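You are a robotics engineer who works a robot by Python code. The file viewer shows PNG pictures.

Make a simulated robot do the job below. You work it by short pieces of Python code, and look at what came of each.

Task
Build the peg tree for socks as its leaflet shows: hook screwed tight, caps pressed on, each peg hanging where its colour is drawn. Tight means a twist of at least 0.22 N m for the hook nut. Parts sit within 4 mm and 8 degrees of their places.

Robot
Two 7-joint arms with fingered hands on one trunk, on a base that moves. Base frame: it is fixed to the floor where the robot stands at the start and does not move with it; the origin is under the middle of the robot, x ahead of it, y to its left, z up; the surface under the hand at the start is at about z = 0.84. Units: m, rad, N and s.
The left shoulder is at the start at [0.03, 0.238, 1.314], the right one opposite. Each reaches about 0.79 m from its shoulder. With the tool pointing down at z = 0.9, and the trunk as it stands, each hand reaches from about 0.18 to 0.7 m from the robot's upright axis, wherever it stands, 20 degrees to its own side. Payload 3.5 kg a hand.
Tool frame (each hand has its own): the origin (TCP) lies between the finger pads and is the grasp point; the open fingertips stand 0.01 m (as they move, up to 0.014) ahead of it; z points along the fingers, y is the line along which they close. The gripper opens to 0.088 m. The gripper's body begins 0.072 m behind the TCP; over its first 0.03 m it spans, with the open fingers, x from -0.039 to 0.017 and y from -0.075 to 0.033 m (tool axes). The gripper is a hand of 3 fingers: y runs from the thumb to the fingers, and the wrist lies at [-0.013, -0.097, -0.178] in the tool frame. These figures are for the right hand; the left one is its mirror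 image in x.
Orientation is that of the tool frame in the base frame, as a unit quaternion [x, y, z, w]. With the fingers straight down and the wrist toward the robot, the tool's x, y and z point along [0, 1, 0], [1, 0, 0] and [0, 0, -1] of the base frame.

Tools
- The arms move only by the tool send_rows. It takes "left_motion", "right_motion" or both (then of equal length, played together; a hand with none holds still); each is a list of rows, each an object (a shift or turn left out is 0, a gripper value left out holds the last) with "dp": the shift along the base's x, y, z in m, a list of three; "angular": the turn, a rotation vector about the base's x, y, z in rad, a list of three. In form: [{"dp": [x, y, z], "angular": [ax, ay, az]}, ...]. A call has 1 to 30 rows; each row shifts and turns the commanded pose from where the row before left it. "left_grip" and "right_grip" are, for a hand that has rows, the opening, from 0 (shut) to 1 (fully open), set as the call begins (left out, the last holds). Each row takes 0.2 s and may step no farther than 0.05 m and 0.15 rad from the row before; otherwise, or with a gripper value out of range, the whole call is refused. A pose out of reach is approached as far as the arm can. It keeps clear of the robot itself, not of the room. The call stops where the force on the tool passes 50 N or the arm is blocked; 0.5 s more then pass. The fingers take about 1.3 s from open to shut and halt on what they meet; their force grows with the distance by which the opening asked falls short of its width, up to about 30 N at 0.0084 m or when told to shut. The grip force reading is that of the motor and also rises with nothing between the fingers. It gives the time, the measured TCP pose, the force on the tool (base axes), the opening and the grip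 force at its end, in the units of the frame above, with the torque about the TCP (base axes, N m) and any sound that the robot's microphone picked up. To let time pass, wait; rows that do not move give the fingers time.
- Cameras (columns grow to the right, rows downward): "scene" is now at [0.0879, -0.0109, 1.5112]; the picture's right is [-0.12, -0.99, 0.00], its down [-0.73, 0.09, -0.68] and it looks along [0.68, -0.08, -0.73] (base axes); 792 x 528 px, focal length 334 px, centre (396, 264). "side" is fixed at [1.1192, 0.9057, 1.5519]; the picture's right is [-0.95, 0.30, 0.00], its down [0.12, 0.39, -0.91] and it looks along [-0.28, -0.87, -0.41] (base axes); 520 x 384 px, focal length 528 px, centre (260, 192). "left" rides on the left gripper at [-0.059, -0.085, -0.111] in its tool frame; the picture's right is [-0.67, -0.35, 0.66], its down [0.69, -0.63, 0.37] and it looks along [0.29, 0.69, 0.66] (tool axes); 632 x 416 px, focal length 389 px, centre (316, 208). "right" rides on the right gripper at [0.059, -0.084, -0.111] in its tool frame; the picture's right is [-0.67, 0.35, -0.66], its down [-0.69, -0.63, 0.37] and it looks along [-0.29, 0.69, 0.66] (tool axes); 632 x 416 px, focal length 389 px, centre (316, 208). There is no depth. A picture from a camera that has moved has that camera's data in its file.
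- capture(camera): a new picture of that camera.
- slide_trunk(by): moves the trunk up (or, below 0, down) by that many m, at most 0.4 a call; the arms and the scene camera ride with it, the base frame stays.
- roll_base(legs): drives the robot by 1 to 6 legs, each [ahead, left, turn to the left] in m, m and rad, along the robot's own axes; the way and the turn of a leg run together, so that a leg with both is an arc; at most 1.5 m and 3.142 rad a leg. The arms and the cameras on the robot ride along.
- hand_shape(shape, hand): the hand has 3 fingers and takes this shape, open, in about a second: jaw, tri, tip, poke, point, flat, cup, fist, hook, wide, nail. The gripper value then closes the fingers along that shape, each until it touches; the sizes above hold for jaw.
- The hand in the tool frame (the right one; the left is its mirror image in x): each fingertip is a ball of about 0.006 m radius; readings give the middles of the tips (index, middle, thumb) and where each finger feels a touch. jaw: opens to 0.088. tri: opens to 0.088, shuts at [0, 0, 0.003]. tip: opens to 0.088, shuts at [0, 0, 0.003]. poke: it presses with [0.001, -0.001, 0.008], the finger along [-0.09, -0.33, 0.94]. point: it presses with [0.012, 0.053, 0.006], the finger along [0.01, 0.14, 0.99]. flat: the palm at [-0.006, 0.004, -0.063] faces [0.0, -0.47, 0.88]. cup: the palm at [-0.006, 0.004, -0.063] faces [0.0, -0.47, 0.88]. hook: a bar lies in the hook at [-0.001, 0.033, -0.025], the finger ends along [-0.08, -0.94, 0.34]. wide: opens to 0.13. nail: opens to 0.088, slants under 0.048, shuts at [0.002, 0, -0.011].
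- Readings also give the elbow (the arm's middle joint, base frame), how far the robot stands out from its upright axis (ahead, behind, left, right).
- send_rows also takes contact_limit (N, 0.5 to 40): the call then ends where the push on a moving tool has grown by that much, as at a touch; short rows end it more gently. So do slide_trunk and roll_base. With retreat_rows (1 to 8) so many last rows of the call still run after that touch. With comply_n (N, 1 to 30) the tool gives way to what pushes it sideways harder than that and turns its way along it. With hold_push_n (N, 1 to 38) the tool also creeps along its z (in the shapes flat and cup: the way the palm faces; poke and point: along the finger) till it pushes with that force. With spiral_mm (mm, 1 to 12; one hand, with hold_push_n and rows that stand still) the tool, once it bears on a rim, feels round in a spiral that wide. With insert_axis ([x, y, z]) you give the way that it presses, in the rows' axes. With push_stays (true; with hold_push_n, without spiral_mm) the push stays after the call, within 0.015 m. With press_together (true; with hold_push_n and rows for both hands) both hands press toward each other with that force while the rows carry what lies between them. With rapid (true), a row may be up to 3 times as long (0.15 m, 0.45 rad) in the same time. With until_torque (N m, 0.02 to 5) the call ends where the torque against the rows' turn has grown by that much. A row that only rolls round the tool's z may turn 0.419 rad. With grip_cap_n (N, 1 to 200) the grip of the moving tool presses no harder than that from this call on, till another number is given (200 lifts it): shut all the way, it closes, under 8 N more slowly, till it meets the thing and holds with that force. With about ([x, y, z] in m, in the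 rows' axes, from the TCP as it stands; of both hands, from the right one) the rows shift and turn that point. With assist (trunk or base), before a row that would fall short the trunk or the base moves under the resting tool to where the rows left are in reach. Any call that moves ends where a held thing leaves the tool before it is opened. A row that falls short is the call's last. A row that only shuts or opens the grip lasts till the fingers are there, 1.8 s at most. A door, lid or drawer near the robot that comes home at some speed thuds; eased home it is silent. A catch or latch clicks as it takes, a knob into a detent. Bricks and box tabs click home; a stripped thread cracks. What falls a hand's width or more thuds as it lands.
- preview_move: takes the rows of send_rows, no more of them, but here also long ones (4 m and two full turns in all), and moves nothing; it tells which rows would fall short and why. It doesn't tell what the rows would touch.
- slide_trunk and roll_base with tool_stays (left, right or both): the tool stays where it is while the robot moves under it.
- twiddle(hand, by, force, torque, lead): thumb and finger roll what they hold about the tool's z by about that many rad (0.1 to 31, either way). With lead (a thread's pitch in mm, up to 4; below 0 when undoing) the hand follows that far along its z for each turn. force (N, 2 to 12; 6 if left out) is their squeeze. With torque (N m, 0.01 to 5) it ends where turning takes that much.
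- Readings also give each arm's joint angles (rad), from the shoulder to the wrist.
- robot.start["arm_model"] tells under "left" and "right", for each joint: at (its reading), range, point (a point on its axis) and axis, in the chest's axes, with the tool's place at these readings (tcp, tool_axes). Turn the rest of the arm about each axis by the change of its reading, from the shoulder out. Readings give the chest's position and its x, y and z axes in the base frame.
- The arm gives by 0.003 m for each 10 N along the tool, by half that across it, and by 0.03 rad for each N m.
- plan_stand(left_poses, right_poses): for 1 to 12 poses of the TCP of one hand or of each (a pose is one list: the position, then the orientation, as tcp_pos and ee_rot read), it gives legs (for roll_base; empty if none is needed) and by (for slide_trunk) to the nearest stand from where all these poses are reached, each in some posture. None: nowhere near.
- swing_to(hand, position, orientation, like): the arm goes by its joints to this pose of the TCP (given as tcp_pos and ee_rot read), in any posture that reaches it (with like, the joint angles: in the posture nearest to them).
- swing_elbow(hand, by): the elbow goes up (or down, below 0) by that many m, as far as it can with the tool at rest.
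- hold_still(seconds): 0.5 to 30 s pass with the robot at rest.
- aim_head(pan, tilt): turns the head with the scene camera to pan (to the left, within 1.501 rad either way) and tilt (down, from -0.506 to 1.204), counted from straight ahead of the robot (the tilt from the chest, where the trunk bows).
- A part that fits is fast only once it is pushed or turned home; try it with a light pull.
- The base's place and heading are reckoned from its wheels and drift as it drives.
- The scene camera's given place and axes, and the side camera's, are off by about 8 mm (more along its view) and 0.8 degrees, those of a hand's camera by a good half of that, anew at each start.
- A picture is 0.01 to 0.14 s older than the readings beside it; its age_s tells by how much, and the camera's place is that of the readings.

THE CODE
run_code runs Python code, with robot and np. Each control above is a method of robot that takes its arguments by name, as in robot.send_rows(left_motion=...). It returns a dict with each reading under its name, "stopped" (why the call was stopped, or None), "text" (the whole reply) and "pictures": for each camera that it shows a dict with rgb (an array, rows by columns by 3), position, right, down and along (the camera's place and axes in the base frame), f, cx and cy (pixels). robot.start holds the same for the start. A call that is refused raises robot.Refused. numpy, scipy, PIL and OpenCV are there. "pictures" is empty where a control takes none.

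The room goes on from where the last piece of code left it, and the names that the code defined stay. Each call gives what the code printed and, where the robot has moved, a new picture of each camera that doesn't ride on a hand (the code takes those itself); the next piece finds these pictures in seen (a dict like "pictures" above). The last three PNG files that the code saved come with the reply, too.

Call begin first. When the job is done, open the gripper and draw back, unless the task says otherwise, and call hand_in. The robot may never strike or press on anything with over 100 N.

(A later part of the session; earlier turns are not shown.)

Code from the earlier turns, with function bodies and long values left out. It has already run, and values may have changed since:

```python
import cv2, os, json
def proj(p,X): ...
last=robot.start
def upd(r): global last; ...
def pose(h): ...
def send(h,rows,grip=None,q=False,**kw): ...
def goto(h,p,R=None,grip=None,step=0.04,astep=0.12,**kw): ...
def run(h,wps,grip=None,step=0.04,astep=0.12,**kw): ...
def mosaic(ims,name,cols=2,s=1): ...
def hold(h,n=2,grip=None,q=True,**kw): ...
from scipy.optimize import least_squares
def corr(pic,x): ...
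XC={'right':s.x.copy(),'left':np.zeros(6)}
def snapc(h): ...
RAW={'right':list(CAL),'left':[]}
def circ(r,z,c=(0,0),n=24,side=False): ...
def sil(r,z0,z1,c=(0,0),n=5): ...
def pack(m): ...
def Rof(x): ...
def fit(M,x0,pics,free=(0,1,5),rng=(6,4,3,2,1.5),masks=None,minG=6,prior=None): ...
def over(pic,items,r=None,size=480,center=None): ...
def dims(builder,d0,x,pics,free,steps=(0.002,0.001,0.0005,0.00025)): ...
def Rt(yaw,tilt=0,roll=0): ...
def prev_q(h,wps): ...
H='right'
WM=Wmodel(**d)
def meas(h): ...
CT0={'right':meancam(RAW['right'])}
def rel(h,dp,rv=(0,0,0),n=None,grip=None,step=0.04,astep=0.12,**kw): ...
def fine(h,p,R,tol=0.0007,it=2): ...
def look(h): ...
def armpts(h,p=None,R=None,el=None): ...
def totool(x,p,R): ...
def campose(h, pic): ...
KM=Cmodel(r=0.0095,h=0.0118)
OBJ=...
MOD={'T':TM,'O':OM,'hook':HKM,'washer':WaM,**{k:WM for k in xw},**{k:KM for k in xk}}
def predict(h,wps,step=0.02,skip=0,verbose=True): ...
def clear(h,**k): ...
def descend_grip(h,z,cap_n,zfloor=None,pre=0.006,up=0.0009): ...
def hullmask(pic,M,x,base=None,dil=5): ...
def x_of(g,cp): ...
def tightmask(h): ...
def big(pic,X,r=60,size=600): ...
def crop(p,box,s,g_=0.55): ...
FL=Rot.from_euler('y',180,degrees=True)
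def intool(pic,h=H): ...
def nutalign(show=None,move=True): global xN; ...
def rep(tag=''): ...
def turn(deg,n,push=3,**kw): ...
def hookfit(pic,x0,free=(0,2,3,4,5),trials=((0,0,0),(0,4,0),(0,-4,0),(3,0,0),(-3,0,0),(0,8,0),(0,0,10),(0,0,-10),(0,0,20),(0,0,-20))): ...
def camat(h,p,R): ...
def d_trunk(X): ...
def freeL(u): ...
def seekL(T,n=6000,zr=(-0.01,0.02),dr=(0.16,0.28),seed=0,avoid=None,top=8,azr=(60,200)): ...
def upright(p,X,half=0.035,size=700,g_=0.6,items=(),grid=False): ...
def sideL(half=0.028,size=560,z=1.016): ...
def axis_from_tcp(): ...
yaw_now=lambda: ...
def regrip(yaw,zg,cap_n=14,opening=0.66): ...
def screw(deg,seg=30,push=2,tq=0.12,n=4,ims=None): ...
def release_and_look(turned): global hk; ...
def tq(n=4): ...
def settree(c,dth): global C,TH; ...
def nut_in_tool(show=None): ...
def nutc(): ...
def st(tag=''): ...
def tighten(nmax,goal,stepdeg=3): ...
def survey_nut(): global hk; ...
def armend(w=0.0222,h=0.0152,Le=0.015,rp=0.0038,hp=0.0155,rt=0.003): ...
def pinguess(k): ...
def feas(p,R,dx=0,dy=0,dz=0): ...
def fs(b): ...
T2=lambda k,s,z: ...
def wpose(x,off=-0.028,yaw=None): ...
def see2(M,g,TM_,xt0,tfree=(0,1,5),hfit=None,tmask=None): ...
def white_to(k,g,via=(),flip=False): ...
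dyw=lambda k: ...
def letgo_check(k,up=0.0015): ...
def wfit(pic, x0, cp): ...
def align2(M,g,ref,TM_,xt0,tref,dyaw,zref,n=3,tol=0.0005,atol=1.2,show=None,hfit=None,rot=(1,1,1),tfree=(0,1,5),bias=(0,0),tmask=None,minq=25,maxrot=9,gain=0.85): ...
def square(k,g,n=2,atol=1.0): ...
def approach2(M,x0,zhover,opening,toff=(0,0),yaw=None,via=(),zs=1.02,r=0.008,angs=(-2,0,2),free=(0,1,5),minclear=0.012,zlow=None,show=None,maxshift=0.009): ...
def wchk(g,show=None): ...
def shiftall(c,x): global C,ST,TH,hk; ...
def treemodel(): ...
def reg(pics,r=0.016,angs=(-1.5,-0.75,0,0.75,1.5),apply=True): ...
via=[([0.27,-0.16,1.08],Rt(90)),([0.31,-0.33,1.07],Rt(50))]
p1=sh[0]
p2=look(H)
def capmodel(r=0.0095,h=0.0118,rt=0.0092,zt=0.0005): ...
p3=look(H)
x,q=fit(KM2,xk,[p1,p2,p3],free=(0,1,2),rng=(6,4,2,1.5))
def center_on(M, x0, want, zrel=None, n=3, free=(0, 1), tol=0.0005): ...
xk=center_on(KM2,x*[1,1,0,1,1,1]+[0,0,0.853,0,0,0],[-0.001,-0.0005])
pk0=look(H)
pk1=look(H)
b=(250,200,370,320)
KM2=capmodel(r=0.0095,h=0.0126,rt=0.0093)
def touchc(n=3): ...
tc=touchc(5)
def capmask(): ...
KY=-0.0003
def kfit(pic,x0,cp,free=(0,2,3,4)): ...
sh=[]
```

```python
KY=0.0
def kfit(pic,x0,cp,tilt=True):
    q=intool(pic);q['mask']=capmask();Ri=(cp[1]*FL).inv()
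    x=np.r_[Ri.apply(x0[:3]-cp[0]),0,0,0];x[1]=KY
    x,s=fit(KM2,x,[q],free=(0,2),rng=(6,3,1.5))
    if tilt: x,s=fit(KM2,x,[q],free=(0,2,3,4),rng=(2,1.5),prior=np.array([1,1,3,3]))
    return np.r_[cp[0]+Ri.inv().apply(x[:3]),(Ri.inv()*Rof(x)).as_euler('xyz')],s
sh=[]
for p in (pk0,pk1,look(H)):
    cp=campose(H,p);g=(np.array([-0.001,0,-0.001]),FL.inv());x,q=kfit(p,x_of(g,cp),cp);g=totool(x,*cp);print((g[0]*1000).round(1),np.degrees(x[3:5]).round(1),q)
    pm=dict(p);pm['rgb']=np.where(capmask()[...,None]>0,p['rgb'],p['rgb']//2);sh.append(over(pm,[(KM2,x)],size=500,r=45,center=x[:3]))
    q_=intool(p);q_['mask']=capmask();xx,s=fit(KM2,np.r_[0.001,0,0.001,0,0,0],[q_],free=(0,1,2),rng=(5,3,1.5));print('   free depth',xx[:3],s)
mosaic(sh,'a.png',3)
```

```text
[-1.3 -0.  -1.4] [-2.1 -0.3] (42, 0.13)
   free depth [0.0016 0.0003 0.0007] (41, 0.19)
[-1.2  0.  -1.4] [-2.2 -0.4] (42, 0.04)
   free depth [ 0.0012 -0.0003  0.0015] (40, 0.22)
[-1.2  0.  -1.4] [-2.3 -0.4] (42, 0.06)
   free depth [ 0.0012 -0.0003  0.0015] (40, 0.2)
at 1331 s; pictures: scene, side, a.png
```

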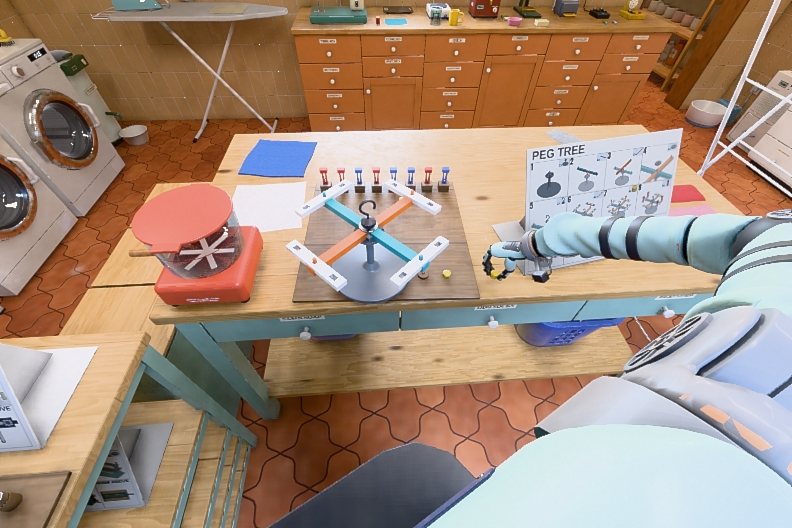

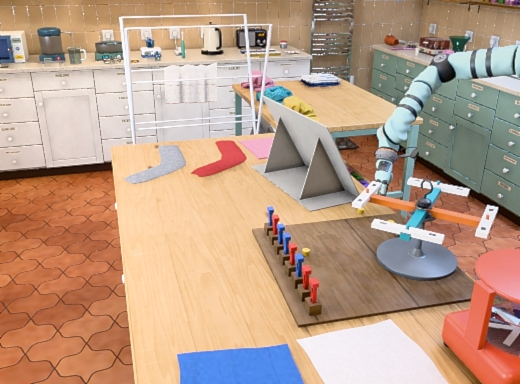

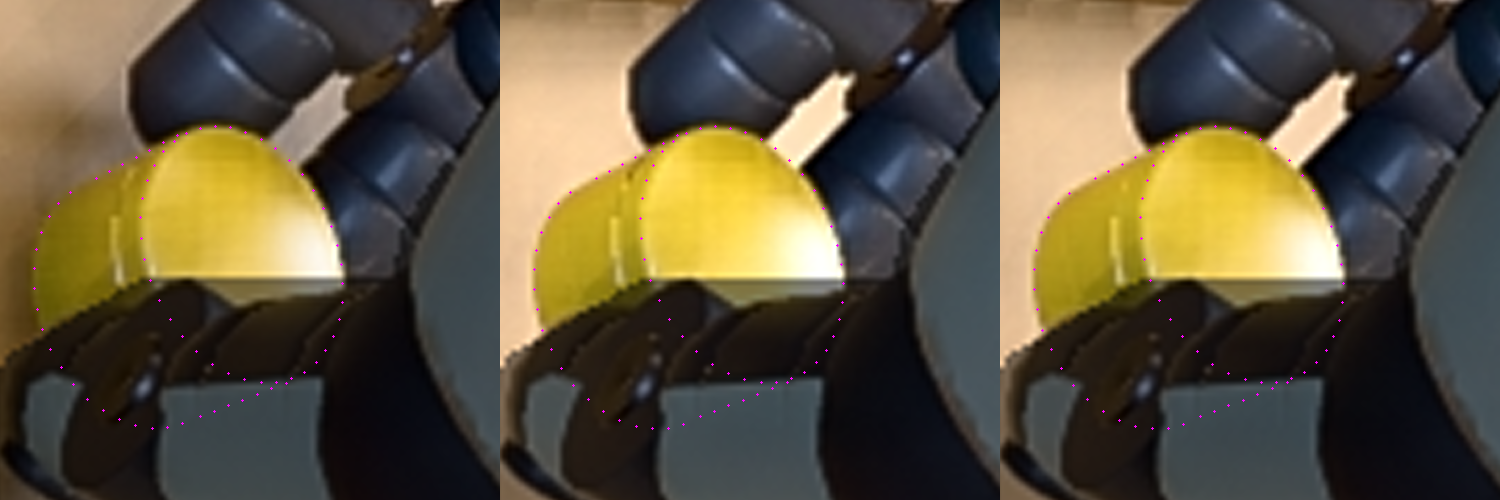

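```python
PINM=pack(sil(0.0038,0.002,0.0055,n=5)+circ(0.003,0.0083,n=20)+[e for e in circ(0.0038,0.0072,n=20)])
PINM=pack(sil(0.0038,0.002,0.0060,n=6)+circ(0.003,0.0083,n=20))
kf=lambda pic,x0,cp: kfit(pic,x0,cp,tilt=False)
def see_bar(k,pic,mask):
    x0=OBJ['B%d'%k].copy();x0[3:5]=0
    xb,q=fit(WM,x0,[pic],free=(0,1,5),rng=(8,5,3,1.5),masks=[mask])
    xb,q=fit(WM,xb,[pic],free=(0,1,2,4,5),rng=(3,2,1.5),masks=[mask])
    return xb,q
def cap_over(k,g,zgap,show=None,n=3,tol=0.00035,pinoff=None):
    for i in range(n+1):
        pic=look(H);cp=campose(H,pic);x,q=kf(pic,x_of(g,cp),cp);g=totool(x,*cp)
        m=hullmask(pic,KM2,x,dil=3);xb,qb=see_bar(k,pic,m)
        if pinoff is None:
            xp,qp=fit(PINM,np.r_[xb[:3],0,0,0],[pic],free=(0,1),rng=(3,2,1.5),masks=[hullmask(pic,KM2,x,base=capmask(),dil=2)]);off=xp[:2]-xb[:2]
        else: off=pinoff;xp=np.r_[xb[:2]+off,xb[2],0,0,0];qp=None
        bot=x[:3]+Rof(x).apply([0,0,-0.0126]);e=np.r_[xp[:2]-bot[:2],xb[2]+0.0083+zgap-bot[2]]
        print('  err mm',(e*1000).round(1),'cap',q,(g[0]*1000).round(1),'bar',((xb-OBJ['B%d'%k])[:3]*1000).round(1),qb,'pin off',(off*1000).round(1),qp)
        if q[1]>0.5 or qb[1]>0.5 or qb[0]<60 or np.linalg.norm(e[:2])>0.008 or np.linalg.norm(off)>0.0015: mosaic([pic,over(pic,[(KM2,x),(WM,xb),(PINM,xp)],size=416)],'err.png',2);raise RuntimeError('fit')
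        if (np.linalg.norm(e[:2])<tol and abs(e[2])<0.001) or i==n: break
        rel(H,e*[0.9,0.9,1],q=True,step=0.005)
    if show is not None: show.append(over(pic,[(KM2,x),(WM,xb),(PINM,xp)],size=500,r=70,center=bot))
    return g,off,e
def cap_to(k,g,yaw,via):
    R=Rt(yaw);p=np.r_[OBJ['B%d'%k][:2],1.0116+0.016+0.0126]-R.apply(g[0])
    wps=list(via)+[(p+[0,0,0.02],R),(p,R)];t=prev_q(H,wps);res_=predict(H,wps,verbose=False);print(res_.min(0).round(3))
    if 'fall short' in t or res_[:,:3].min()<0.012: print(t);predict(H,wps);raise RuntimeError('reach')
    r=run(H,wps,q=True,step=0.03,astep=0.1);print(r['stopped'],clear(H),last['right_grip_width'])
p0,R0=pose(H)
cap_to(2,g,42,[([p0[0],p0[1],1.06],R0)])
sh=[]
g,off,e=cap_over(2,g,0.016,sh)
mosaic([RAW[H][-1]]+sh,'a.png',2)
```

```text
[0.035 0.075 0.336 0.35  0.   ]
None tree 0.033 leaf 0.287 app 0.336 elbow [0.0807, -0.4876, 1.2659] 0.0119
  err mm [ 1.6 -2.1  1.9] cap (39, 0.27) [-1.3 -0.  -1.1] bar [ 0.  -0.3 -0.8] (204, 0.24) pin off [-0.   0.3] (7, 0.06)
  err mm [ 0.4 -0.  -0.6] cap (39, 0.42) [-1.3 -0.  -1.1] bar [ 0.   0.1 -0.5] (207, 0.24) pin off [0.9 0.5] (15, 0.08)
  err mm [ 0.3  0.7 -0.1] cap (39, 0.33) [-1.3  0.  -1.1] bar [ 0.5  0.1 -0.6] (206, 0.22) pin off [0.9 0.5] (16, 0.12)
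  err mm [ 0.3  0.1 -1. ] cap (39, 0.39) [-1.3 -0.  -1.1] bar [ 0.2 -0.4 -0.9] (211, 0.24) pin off [0.9 0.4] (19, 0.03)
at 1337 s; pictures: scene, side, a.png
```

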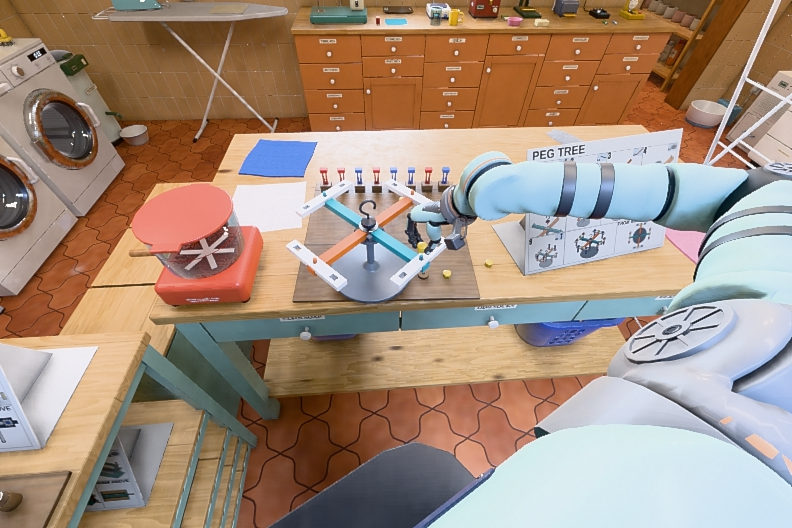

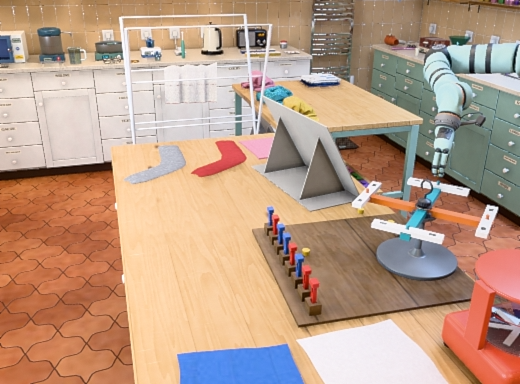

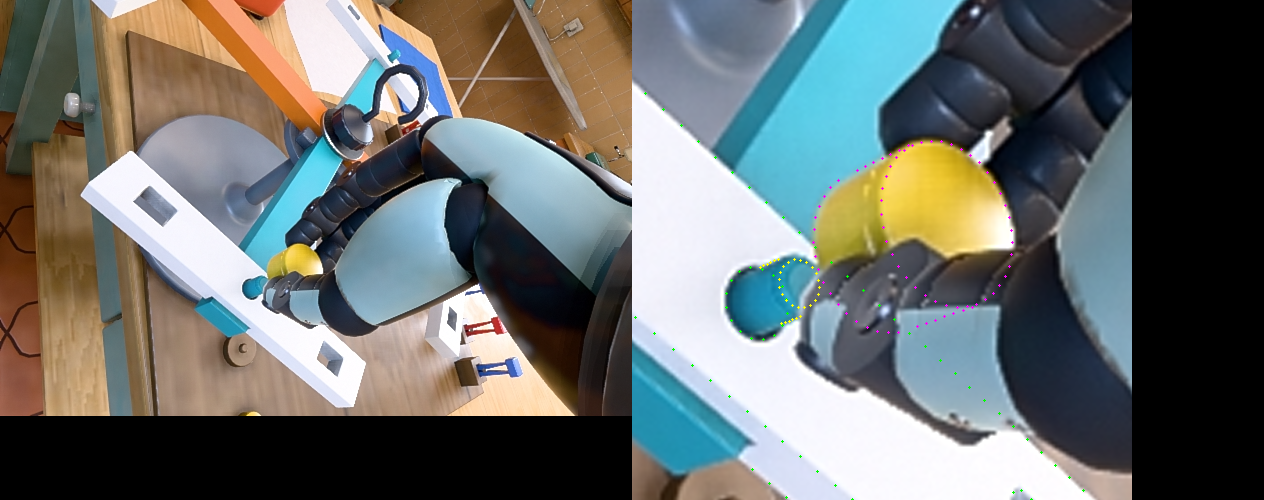

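```python
sh=[]
g,off,e=cap_over(2,g,0.003,sh,pinoff=np.array([0.0006,0.0003]),n=3)
def capstate(k,g,show=None):
    pic=look(H);cp=campose(H,pic);x,q=kf(pic,x_of(g,cp),cp);g=totool(x,*cp);xt,q2=kfit(pic,x,cp)
    xb,qb=see_bar(k,pic,hullmask(pic,KM2,x,dil=3));bot=x[:3]+Rof(x).apply([0,0,-0.0126]);d=(bot-xb[:3])*1000
    print('  cap rel. bar mm',d.round(1),'in hand',(g[0]*1000).round(1),'tilt',np.degrees(xt[3:5]).round(1),q,qb,'F',last['right_mean force'],'w',last['right_grip_width'])
    if show is not None: show.append(over(pic,[(KM2,x),(WM,xb)],size=400,r=60,center=bot))
    return g,d
g,d=capstate(2,g)
for i in range(6):
    r=rel(H,[0,0,-0.0015],step=0.0008,q=True,contact_limit=1.6);g0=g;snd=r.get('sound');g,d=capstate(2,g,sh)
    if r['stopped'] or snd or last['right_mean force'][2]>1.2 or g0[0][2]-g[0][2]>0.0006: print('stop',r['stopped'],snd);break
mosaic(sh,'a.png',4)
```

```text
err mm [ -0.2  -0.  -14.2] cap (39, 0.23) [-1.4  0.  -1.2] bar [ 0.2 -0.5 -1. ] (210, 0.21) pin off [0.6 0.3] None
  err mm [-1.1  0.2  0.7] cap (39, 0.02) [-1.5  0.  -1.1] bar [ 0.6  0.6 -1.3] (186, 0.25) pin off [0.6 0.3] None
  err mm [-0.3 -0.4 -0.9] cap (40, 0.01) [-1.3 -0.  -1.1] bar [-0.5  0.8 -0.8] (185, 0.23) pin off [0.6 0.3] None
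  err mm [ 0.8 -0.2  0.2] cap (39, 0.19) [-1.2 -0.  -1.3] bar [-0.5 -0.2 -0.8] (179, 0.24) pin off [0.6 0.3] None
  cap rel. bar mm [-0.2  0.6 11.3] in hand [-1.2 -0.  -1.3] tilt [-2.4 -2. ] (38, 0.23) (179, 0.25) F [-0.24, -0.16, -0.06] w 0.0125
  cap rel. bar mm [0.6 0.9 9.9] in hand [-1.2 -0.  -1.3] tilt [-2.4 -1.8] (39, 0.22) (182, 0.25) F [-0.12, -0.09, 0.03] w 0.0125
  cap rel. bar mm [0.5 1.2 7.7] in hand [-0.9 -0.  -1.1] tilt [-2.  -2.5] (37, 0.25) (173, 0.24) F [0.21, 0.23, -0.15] w 0.0128
  cap rel. bar mm [0.  0.9 6. ] in hand [-0.9  0.  -1.2] tilt [-1.8 -2.9] (36, 0.27) (171, 0.25) F [0.21, 0.38, -0.11] w 0.0126
  cap rel. bar mm [-0.3 -0.2  5.4] in hand [-1.  0. -2.] tilt [-1.8  0.5] (40, 0.24) (166, 0.23) F [1.48, 0.51, 0.48] w 0.0113
stop stopped in row 2 (right hand): the force on the tool changed by as much as was asked; the commanded pose now lies on the row's line, as far along as the tool got None
at 1346 s; pictures: scene, side, a.png
```

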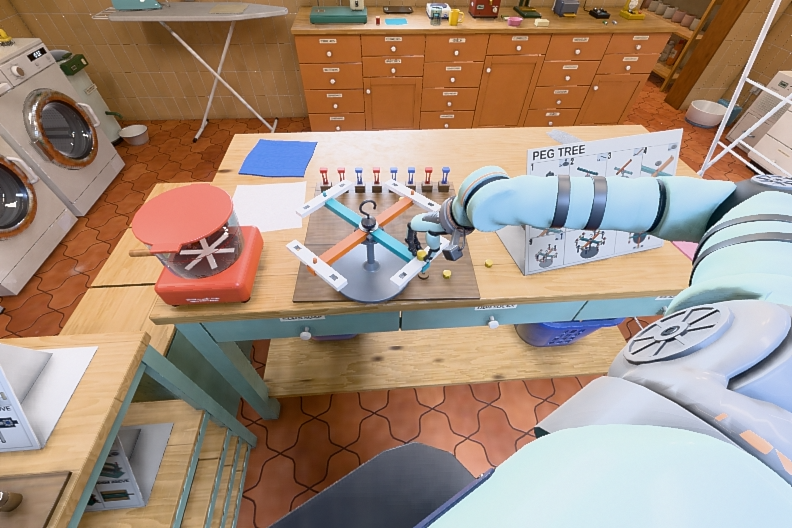

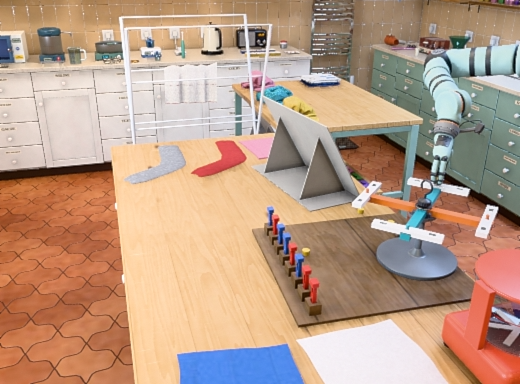

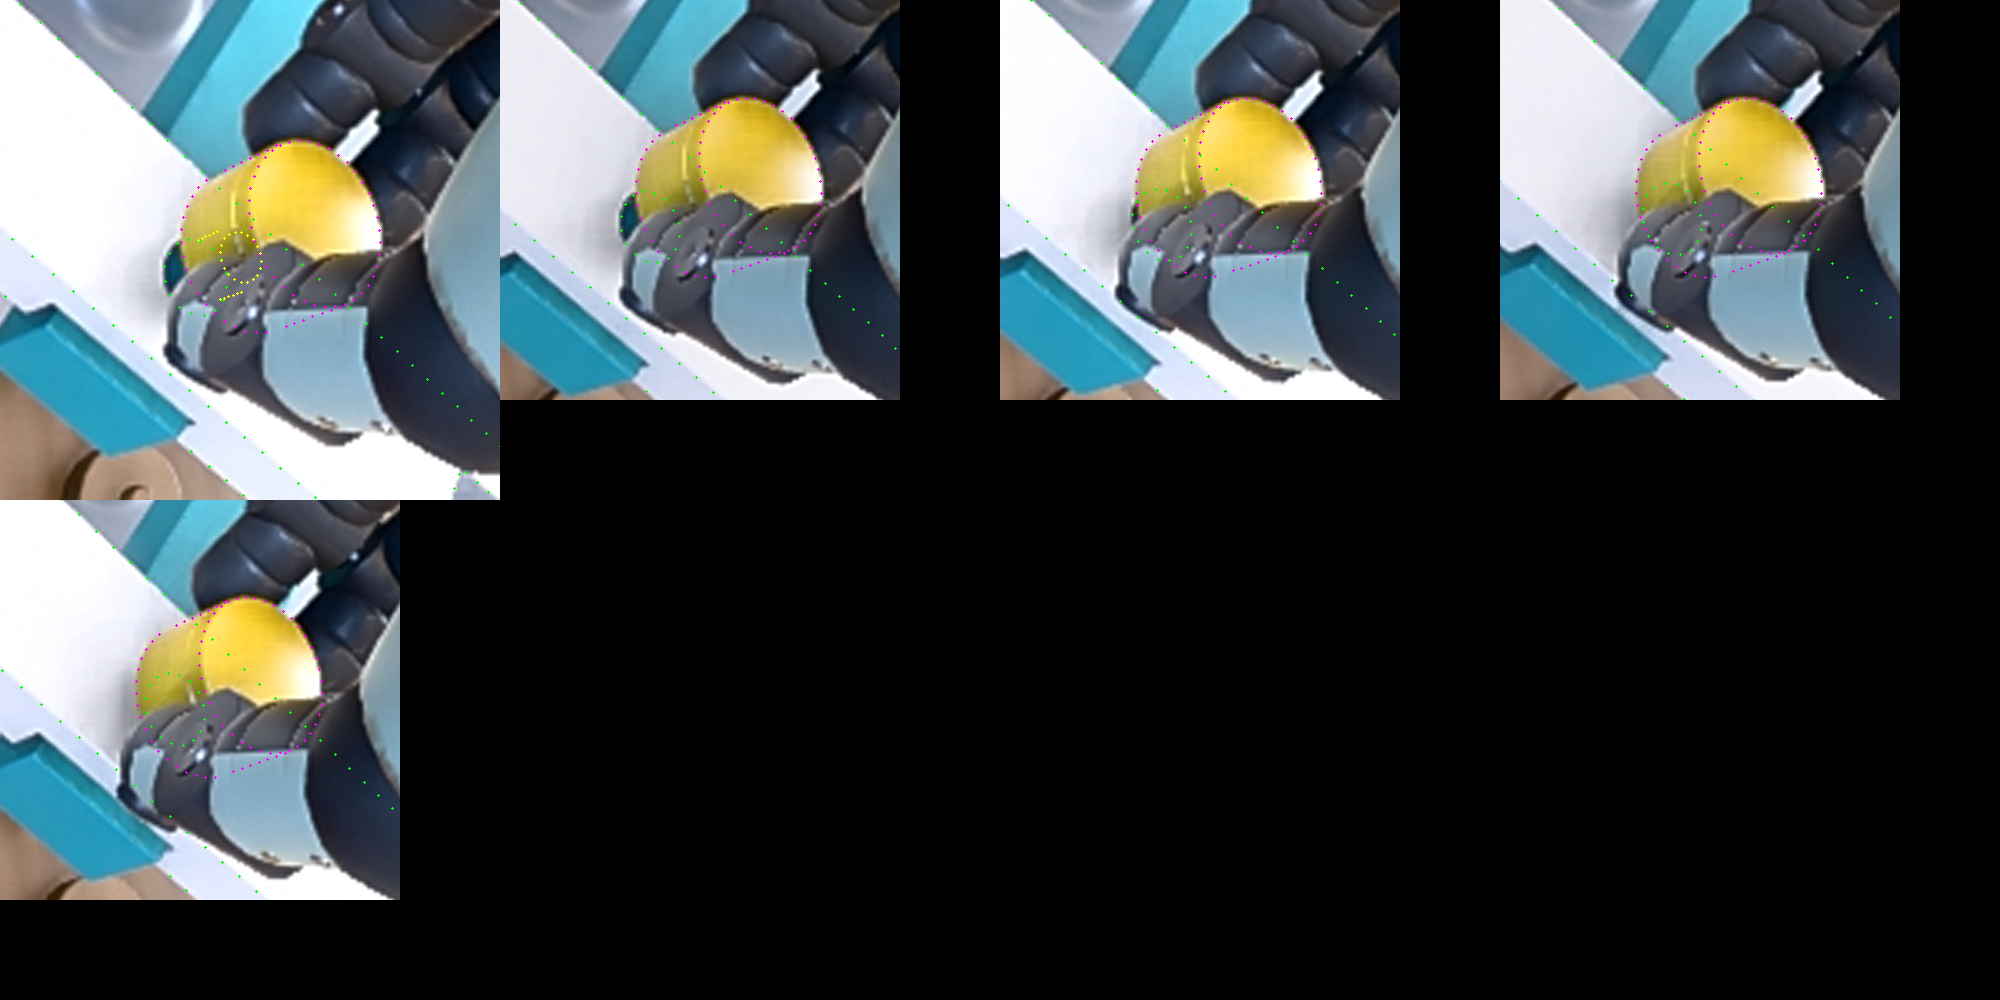

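```python
sh=[]
F=np.array(last['right_mean force']);rel(H,np.r_[F[:2]*0.0004,0],q=True);g,d=capstate(2,g)
for i in range(5):
    r=rel(H,[0,0,-0.001],step=0.0005,q=True,contact_limit=3);g0=g;snd=r.get('sound');g,d=capstate(2,g,sh)
    if r['stopped'] or snd or last['right_mean force'][2]>2.5 or g[0][2]<-0.0035: print('stop',r['stopped'],snd);break
mosaic(sh,'a.png',4)
```

```text
cap rel. bar mm [ 0.7 -0.1  4.3] in hand [-1.1 -0.  -1.5] tilt [-3.2  0.1] (38, 0.23) (167, 0.24) F [-0.08, -0.52, -0.1] w 0.0113
  cap rel. bar mm [0.9 0.4 3.7] in hand [-1.1 -0.  -1.5] tilt [-2.9  0.4] (39, 0.22) (170, 0.22) F [-0.23, 0.54, 0.38] w 0.0113
  cap rel. bar mm [0.8 0.  2.8] in hand [-1.1 -0.  -1.5] tilt [-2.8  0.5] (39, 0.24) (165, 0.26) F [-0.42, -0.72, -0.2] w 0.0113
  cap rel. bar mm [0.9 0.  1.9] in hand [-1.1  0.  -1.4] tilt [-2.5  0.4] (39, 0.03) (162, 0.24) F [-0.43, -0.31, -0.16] w 0.0113
  cap rel. bar mm [0.9 0.2 1. ] in hand [-1.1  0.  -1.7] tilt [-1.3 -0.5] (38, 0.01) (127, 0.22) F [-0.3, 0.08, 0.64] w 0.0113
  cap rel. bar mm [0.8 0.4 0.7] in hand [-1.3  0.  -2.1] tilt [-0.4 -0.5] (36, 0.22) (167, 0.26) F [-0.33, -0.29, 2.15] w 0.0122
at 1353 s; pictures: scene, side, a.png
```

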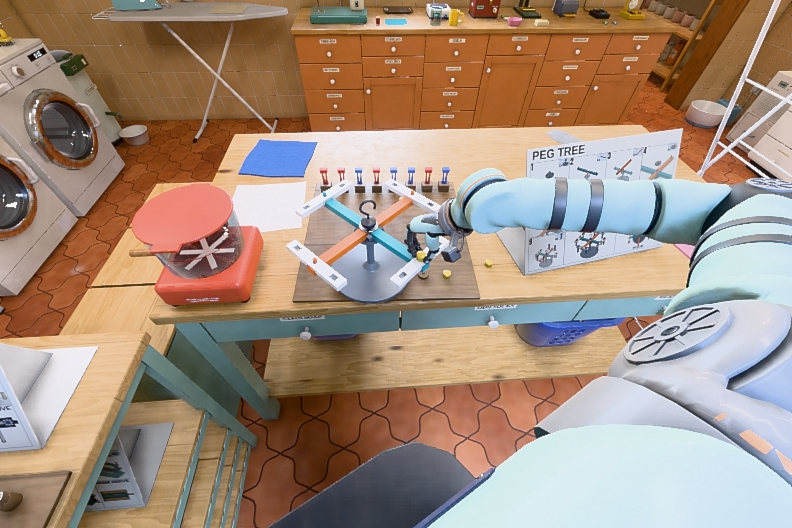

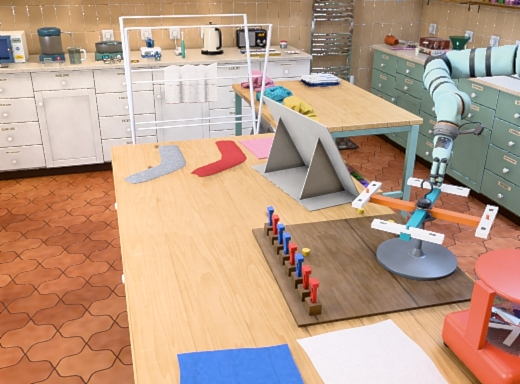

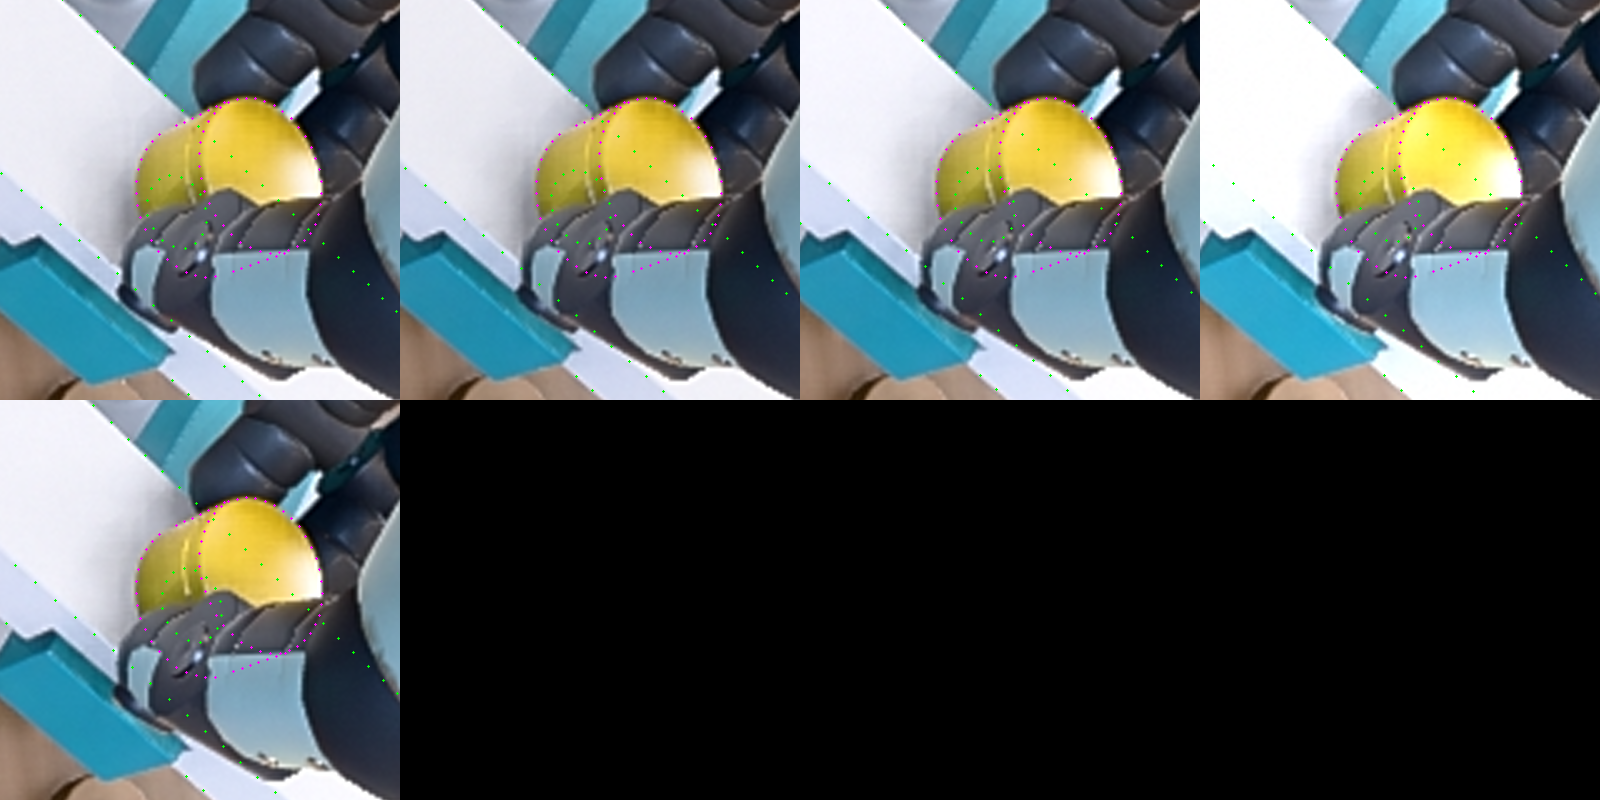

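```python
rel(H,[0,0,0.0007],q=True);hold(H,4,0.42);rel(H,[0,0,0.02],step=0.008,q=True)
def cap_on_bar(k,show=None):
    pic=look(H);x0=np.r_[OBJ['B%d'%k][:3]+[0,0,0.0131],0,0,0]
    xb,qb=see_bar(k,pic,hullmask(pic,KM2,x0,dil=5))
    # the cap stands on the pin: only its height and a small shift are free
    x,q=fit(KM2,np.r_[xb[:2]+PO[k],xb[2]+0.0131,0,0,0],[dict(pic,mask=tightmask(H))],free=(0,1,2),rng=(4,2,1.5),prior=np.array([40,40,1]))
    print('  cap bottom rel. bar mm',((x[:3]-xb[:3]-[0,0,0.0126])*1000).round(2),q,qb)
    if show is not None: show.append(over(pic,[(KM2,x),(WM,xb)],size=450,r=45,center=x[:3]-[0,0,0.006]))
    return x,xb
PO={2:np.array([0.0007,0.0002])};sh=[]
x,xb=cap_on_bar(2,sh)
rel(H,[0,0,0.02],step=0.01,q=True)
r=upd(robot.hand_shape(shape='poke',hand=H));print(r['right_fingertips'],r['right_grip_width'])
pic=look(H)
mosaic([pic]+sh,'a.png',2)
```

```text
cap bottom rel. bar mm [0.42 0.28 0.67] (61, 0.22) (164, 0.26)
[[0.0012, 0.0039, 0.0039], [-0.0066, -0.003, -0.0366], [0.0096, 0.0016, -0.0333]] 0.0
at 1359 s; pictures: scene, side, a.png
```

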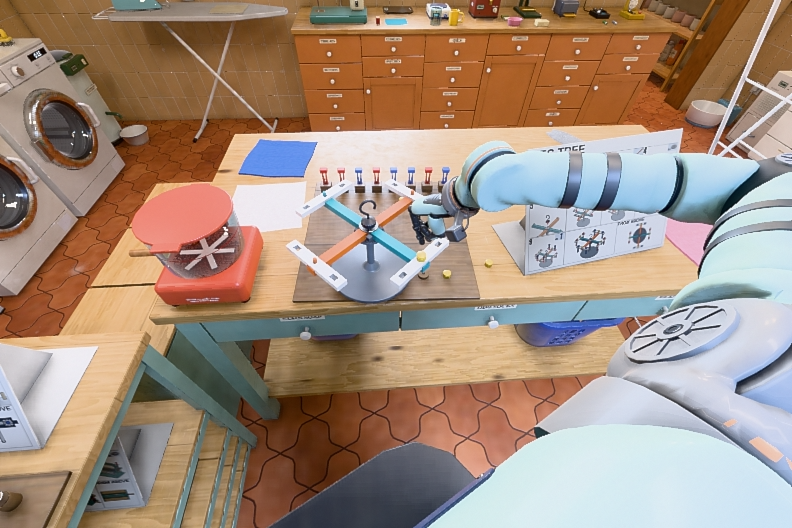

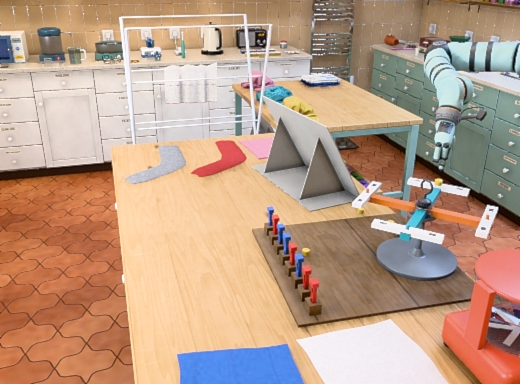

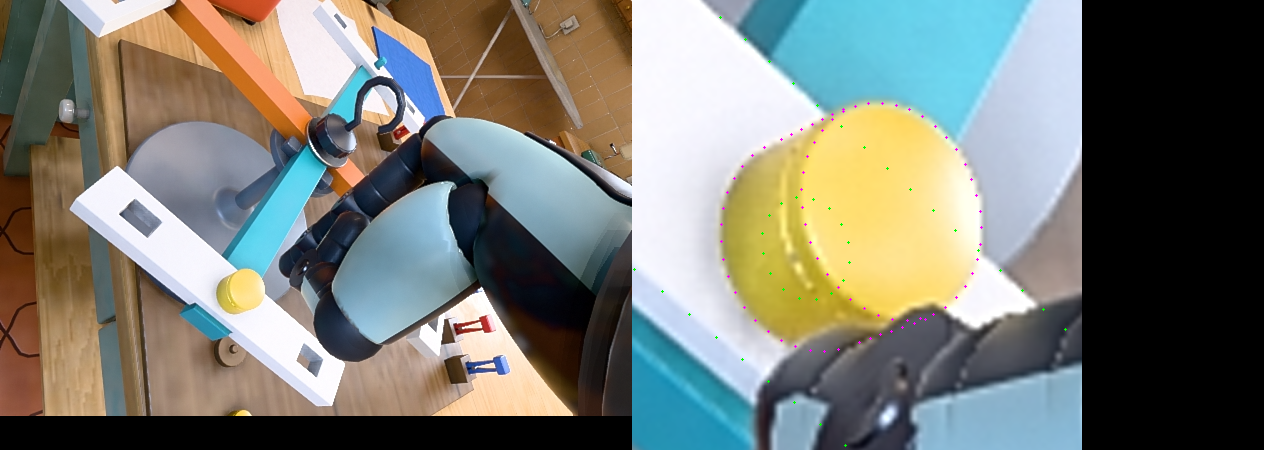

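```python
def press_cap(k,xy,fmax=14,yaw=None):
    R=pose(H)[1] if yaw is None else Rt(yaw);p=np.r_[xy,1.0165+0.010+0.008]-R.apply([0.001,0.002,0])
    goto(H,p+[0,0,0.01],R,q=True,step=0.02);goto(H,p,R,q=True,step=0.005);fine(H,p,R)
    r=rel(H,[0,0,-0.014],step=0.001,q=True,contact_limit=2)
    if not r['stopped']: raise RuntimeError('no touch')
    hold(H,2);print('  touch',last['right_tcp_pos'],last['right_mean force'],r.get('sound',''))
    snd=[]
    for i in range(22):
        r=send(H,[{'dp':[0,0,-0.0006]},{'dp':[0,0,0]},{'dp':[0,0,0]}],q=True);F=r['right_force']
        print('   z',r['right_tcp_pos'][2],'F',r.get('right_mean force',F),r.get('sound',''),r['stopped'] or '',(np.array(r['right_fingertips'][0])*1000).round(1))
        if r.get('sound'): snd.append(r['sound'])
        if F[2]>fmax or r['stopped'] or np.hypot(F[0],F[1])>7: break
    r=rel(H,[0,0,0.012],step=0.003,q=True);r=rel(H,[0,0,0.02],step=0.01,q=True)
    return snd
snd=press_cap(2,x[:2]);print(snd)
```

```text
touch [0.2681, -0.1588, 1.0275] [-0.42, 0.08, 1.39] 
   z 1.0264 F [-1.22, -1.61, 5.39]   [ 1.7 -0.2  2.2]
   z 1.0265 F [-1.39, -1.57, 6.32]   [1.9 0.5 3.4]
   z 1.0264 F [-1.24, -1.64, 8.28]   [1.9 0.5 3.4]
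   z 1.0265 F [-0.83, -1.23, 8.91]   [2.  1.6 3.5]
   z 1.0265 F [-1.08, -0.71, 10.51]   [2.  1.6 3.5]
   z 1.0265 F [-1.02, -0.76, 10.54]   [2.  1.6 3.5]
   z 1.0261 F [-0.23, -1.4, 12.18]   [1.7 0.1 1.2]
   z 1.026 F [-0.76, -1.15, 12.25]   [1.7 0.1 1.2]
   z 1.0269 F [0.04, -1.3, 14.79]   [ 2.2 -0.8  3.1]
[]
at 1374 s; pictures: scene, side
```

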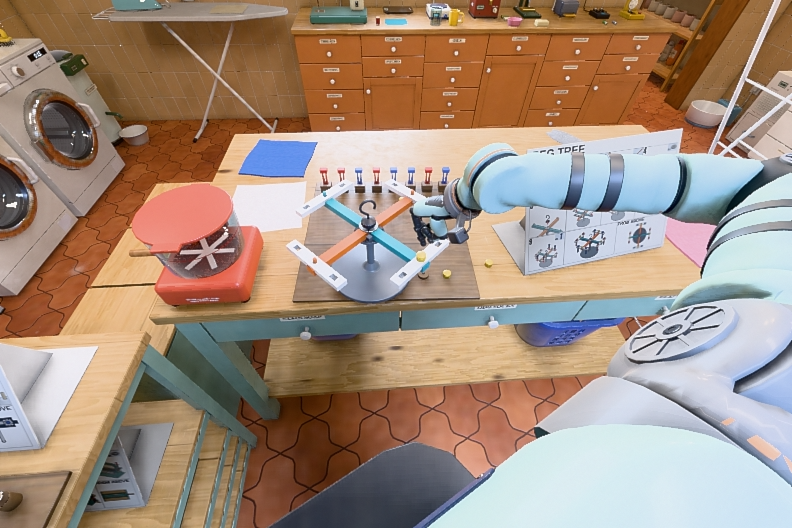

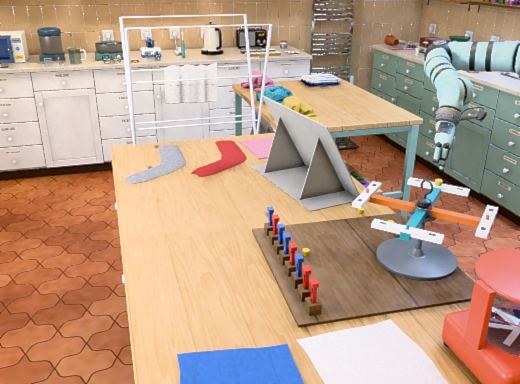

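```python
r=upd(robot.hand_shape(shape='jaw',hand=H));hold(H,5,0.42)
sh=[]
def pulltest(k,yaw=None,show=None,fmax=2.2):
    R=pose(H)[1] if yaw is None else Rt(yaw)
    p=np.r_[OBJ['B%d'%k][:2]+PO[k],1.036]-R.apply([-0.001,0,0]);goto(H,p,R,q=True,step=0.02)
    x,xb=cap_on_bar(k,show)
    p=np.r_[x[:2],x[2]-0.0002]-R.apply([-0.001,0,0]);goto(H,p+[0,0,0.004],R,q=True,step=0.006);fine(H,p+[0,0,0.004],R)
    r=rel(H,[0,0,-0.004],step=0.001,q=True,contact_limit=2)
    for i in range(4):
        r=hold(H,1,0.0,grip_cap_n=6)
        if r[H+'_gripper_force']>3: break
    hold(H,3);rep('  grip')
    g=(np.array([-0.001,0,-0.001]),FL.inv());g,d0=capstate(k,g);fz=[]
    for i in range(4):
        r=send(H,[{'dp':[0,0,0.0006]},{'dp':[0,0,0]},{'dp':[0,0,0]}],q=True);snd=r.get('sound');g,d=capstate(k,g);fz.append(last['right_mean force'][2])
        if snd: print('sound',snd)
        if fz[-1]<-fmax or d[2]-d0[2]>1.5: break
    rel(H,[0,0,-0.0006*(i+1)],q=True,n=2)
    hold(H,4,0.42);rel(H,[0,0,0.02],step=0.008,q=True)
    x,xb=cap_on_bar(k,show)
    return min(fz),d[2]-d0[2]
print(pulltest(2,show=sh))
mosaic(sh,'a.png',2)
```

```text
cap bottom rel. bar mm [0.09 0.21 1.25] (55, 0.24) (143, 0.23)
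  grip [ 0.2683 -0.1566  1.0172] F [-0.01, 0.83, 0.25] T [-0.01, 0.01, 0.01] w 0.0117  
  cap rel. bar mm [0.7 0.4 0.4] in hand [-1.6  0.   1.1] tilt [-0.8 -0.8] (40, 0.22) (167, 0.12) F [-0.05, 0.4, 0.0] w 0.0118
  cap rel. bar mm [0.8 0.4 0.2] in hand [-1.8  0.   1.6] tilt [-0.4 -0.6] (42, 0.24) (169, 0.24) F [-0.19, -0.64, 0.1] w 0.0108
  cap rel. bar mm [0.8 0.4 0.3] in hand [-1.7  0.   2.2] tilt [-0.4 -1. ] (43, 0.2) (168, 0.24) F [-0.37, 0.4, -0.43] w 0.0106
  cap rel. bar mm [0.7 0.4 0.3] in hand [-1.6 -0.   2.1] tilt [-0.4 -0.7] (41, 0.16) (168, 0.23) F [0.32, 1.13, -0.69] w 0.0108
  cap rel. bar mm [ 1.2  0.4 -0.2] in hand [-2.   0.   3.8] tilt [-0.7 -0.2] (40, 0.23) (171, 0.23) F [-1.44, -0.8, -1.97] w 0.0102
  cap bottom rel. bar mm [0.26 0.28 0.86] (56, 0.21) (171, 0.24)
(-1.97, np.float64(-0.6529915079018789))
at 1392 s; pictures: scene, side, a.png
```

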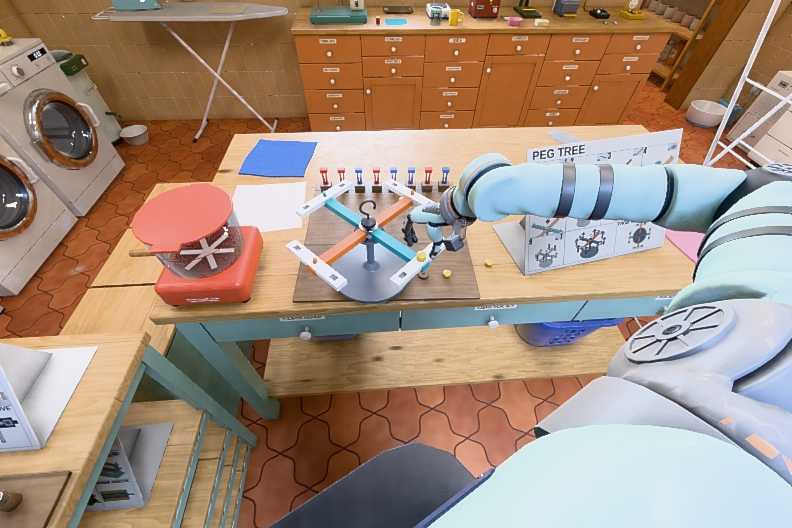

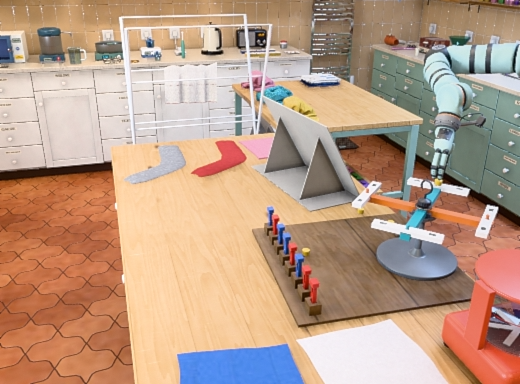

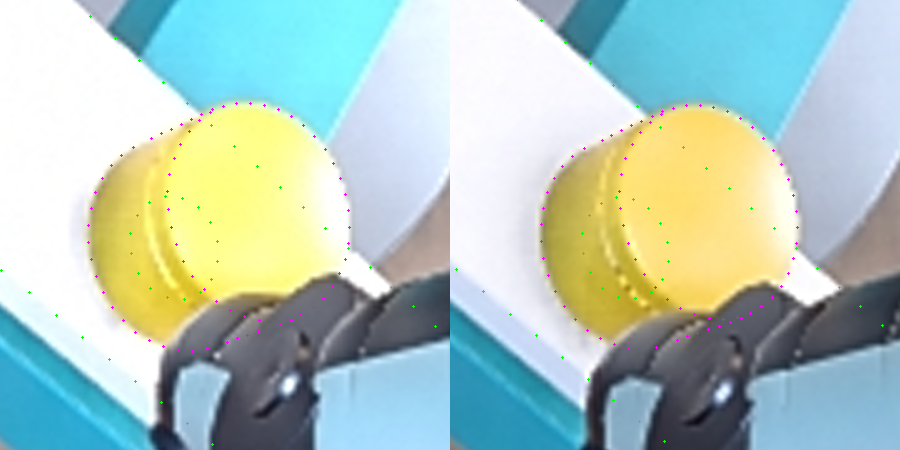

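```python
cp0,cR0=np.array(last['chest position']),np.array(last['chest axes']).T
pT=np.r_[OBJ['B1'][:2],1.016];b=feas(pT,Rt(42));RA=armpts(H,pT,Rt(42),b[2])+armpts(H,pT+[0,0,0.06],Rt(42),b[2])
cands=seekL(np.r_[OBJ['B1'][:2],1.006],n=9000,zr=(0.0,0.012),dr=(0.14,0.24),avoid=RA,azr=(110,160),top=8)
```

```text
[0.283 0.161 0.957] z [ 0.53 -0.5  -0.69] clear 0.051 trunk 0.193 margin 0.81 d 0.18 az 141 [580.  46.] [ 0.75  0.41 -1.    1.18  0.74  0.03  0.57] [-0.15  0.33  1.1 ]
[0.262 0.135 0.984] z [ 0.65 -0.41 -0.63] clear 0.036 trunk 0.155 margin 0.76 d 0.19 az 153 [473. 128.] [ 0.59  0.36 -0.83  1.36  0.54  0.01  0.36] [-0.19  0.31  1.07]
[0.263 0.164 1.005] z [ 0.75 -0.17 -0.64] clear 0.056 trunk 0.147 margin 0.44 d 0.18 az 153 [567.  83.] [ 1.1   0.59 -1.62  1.53 -0.63 -0.9   2.56] [-0.12  0.37  1.19]
[0.249 0.139 0.981] z [ 0.69 -0.49 -0.53] clear 0.059 trunk 0.141 margin 0.64 d 0.19 az 156 [523. 160.] [ 0.41  0.24 -0.64  1.4   0.54 -0.01  0.41] [-0.22  0.27  1.03]
[0.302 0.158 1.004] z [ 0.61 -0.55 -0.57] clear 0.047 trunk 0.220 margin 0.83 d 0.19 az 131 [560. 125.] [ 1.    0.43 -1.33  0.95  0.48  0.62  0.55] [-0.11  0.34  1.15]
[0.255 0.132 1.025] z [ 0.79 -0.51 -0.33] clear 0.048 trunk 0.145 margin 0.74 d 0.19 az 155 [536. 270.] [ 0.55  0.34 -0.86  1.31  0.58  0.47  0.17] [-0.19  0.3   1.06]
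[0.293 0.152 1.031] z [ 0.7  -0.55 -0.46] clear 0.042 trunk 0.210 margin 0.85 d 0.19 az 135 [583. 189.] [ 0.92  0.45 -1.21  1.05  0.46  0.67  0.38] [-0.12  0.34  1.14]
[0.255 0.137 0.935] z [ 0.23 -0.68 -0.7 ] clear 0.046 trunk 0.197 margin 0.62 d 0.19 az 139 [468.  45.] [ 0.64  0.22 -0.57  1.04  1.81 -0.71 -0.35] [-0.15  0.28  1.07]
at 1392 s; pictures: none, as the robot has not moved
```

```python
_,pL,RL=cands[6][:3];LP1=pose('left')
wps=[([0.17,0.25,1.16],RL),(pL+[-0.01,0.015,0.04],RL),(pL,RL)]
t=prev_q('left',wps);print(t.split('\n')[0]);res_=predict('left',wps)
assert 'fall short' not in t and res_[:,0].min()>0.03 and res_[:,2].min()>0.03
r=run('left',wps,grip=0.1,q=True,step=0.035);print(r['stopped'],clear('left'))
hold('left',1);pl=snapc('left')
def sideK(k,size=450,half=0.022,z=1.008): return upright(snapc('left'),np.r_[OBJ['B%d'%k][:2],z],half=half,size=size,g_=0.8)
def pick_cap(key,yaw,via,ztop,zs=0.98,zhover=None,minclear=0.012):
    sh=[];zh=zhover or ztop+0.037
    xk=approach2(KM2,np.r_[OBJ[key][:2],ztop,0,0,0],zh,0.42,toff=(-0.001,0),yaw=yaw,via=via,zs=zs,zlow=ztop-0.002,show=sh,angs=(0,),free=(0,1),minclear=minclear)
    r=rel(H,[0,0,ztop+0.015-meas(H)[0][2]],step=0.006,q=True,contact_limit=3)
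    if r['stopped']: rep();raise RuntimeError('touch')
    xk=center_on(KM2,xk,[-0.001,-0.0003])
    descend_grip(H,ztop-0.002,5,zfloor=True,up=0.0015)
    rel(H,[0,0,0.025],step=0.006,q=True)
    p=look(H);cp=campose(H,p);g=(np.array([-0.001,0,-0.001]),FL.inv());x,q=kf(p,x_of(g,cp),cp);g=totool(x,*cp);xt,_=kfit(p,x,cp)
    print('cap in hand',(g[0]*1000).round(1),np.degrees(xt[3:5]).round(1),q,last['right_touch'],last['right_grip_width'])
    return g,[sh[1],over(p,[(KM2,x)],size=416,r=45,center=x[:3])]
g,sh=pick_cap('K2',45,[([0.27,-0.16,1.08],Rt(42)),([0.35,-0.34,1.07],Rt(45))],0.8525)
mosaic([pl,sideK(1,416)]+sh,'a.png',2)
```

```text
every row is in reach
  to [0.17 0.25 1.16] tree 0.269 (0) leaf 0.741 app 0.185 margin 0.14 err 0.0000 elbow [-0.27  0.45  1.19]
  to [0.283 0.167 1.071] tree 0.107 (2) leaf 0.613 app 0.074 margin 0.76 err 0.0000 elbow [-0.15  0.36  1.13]
  to [0.293 0.152 1.031] tree 0.069 (0) leaf 0.593 app 0.062 margin 0.81 err 0.0000 elbow [-0.14  0.33  1.12]
None tree 0.070 leaf 0.594 app 0.062 elbow [-0.1372, 0.3349, 1.1178]
predicted [0.053 0.02  0.339 0.333 0.   ]
seen [ 0.3755 -0.3606  0.8525] 0.0 (56, 0.11) shift mm [1.  0.1] tree 0.091 leaf 0.027 app 0.521 elbow [0.0556, -0.484, 1.196]
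again [ 0.3748 -0.3606  0.8525] 0.0 (57, 0.1)
   in tool [-0.9 -0.9 16.8] (55, 0.1)
   in tool [-1.5  0.7 16.8] (56, 0.2)
   in tool [ 0.2 -0.9 16.4] (58, 0.12)
down at 0.8502 touch
right pos [ 0.3766 -0.3592  0.8504] rpy [ 0.  -0.1 44.9] F [-0.6, 0.0, -0.7] T [0.01, -0.02, -0.03] w 0.0077 gf 5.1 stop None
[[0.0039, 0.0067, 0.0042], [-0.0072, 0.0055, 0.0049], [0.0001, -0.0101, 0.0038]]
cap in hand [-1.9 -0.   0.4] [-0.3 -2.2] (42, 0.42) [[0.0031, 0.0059, 0.0032], [-0.0075, 0.0057, 0.0036], [-0.001, -0.01, 0.0033]] 0.0076
at 1413 s; pictures: scene, side, a.png
```

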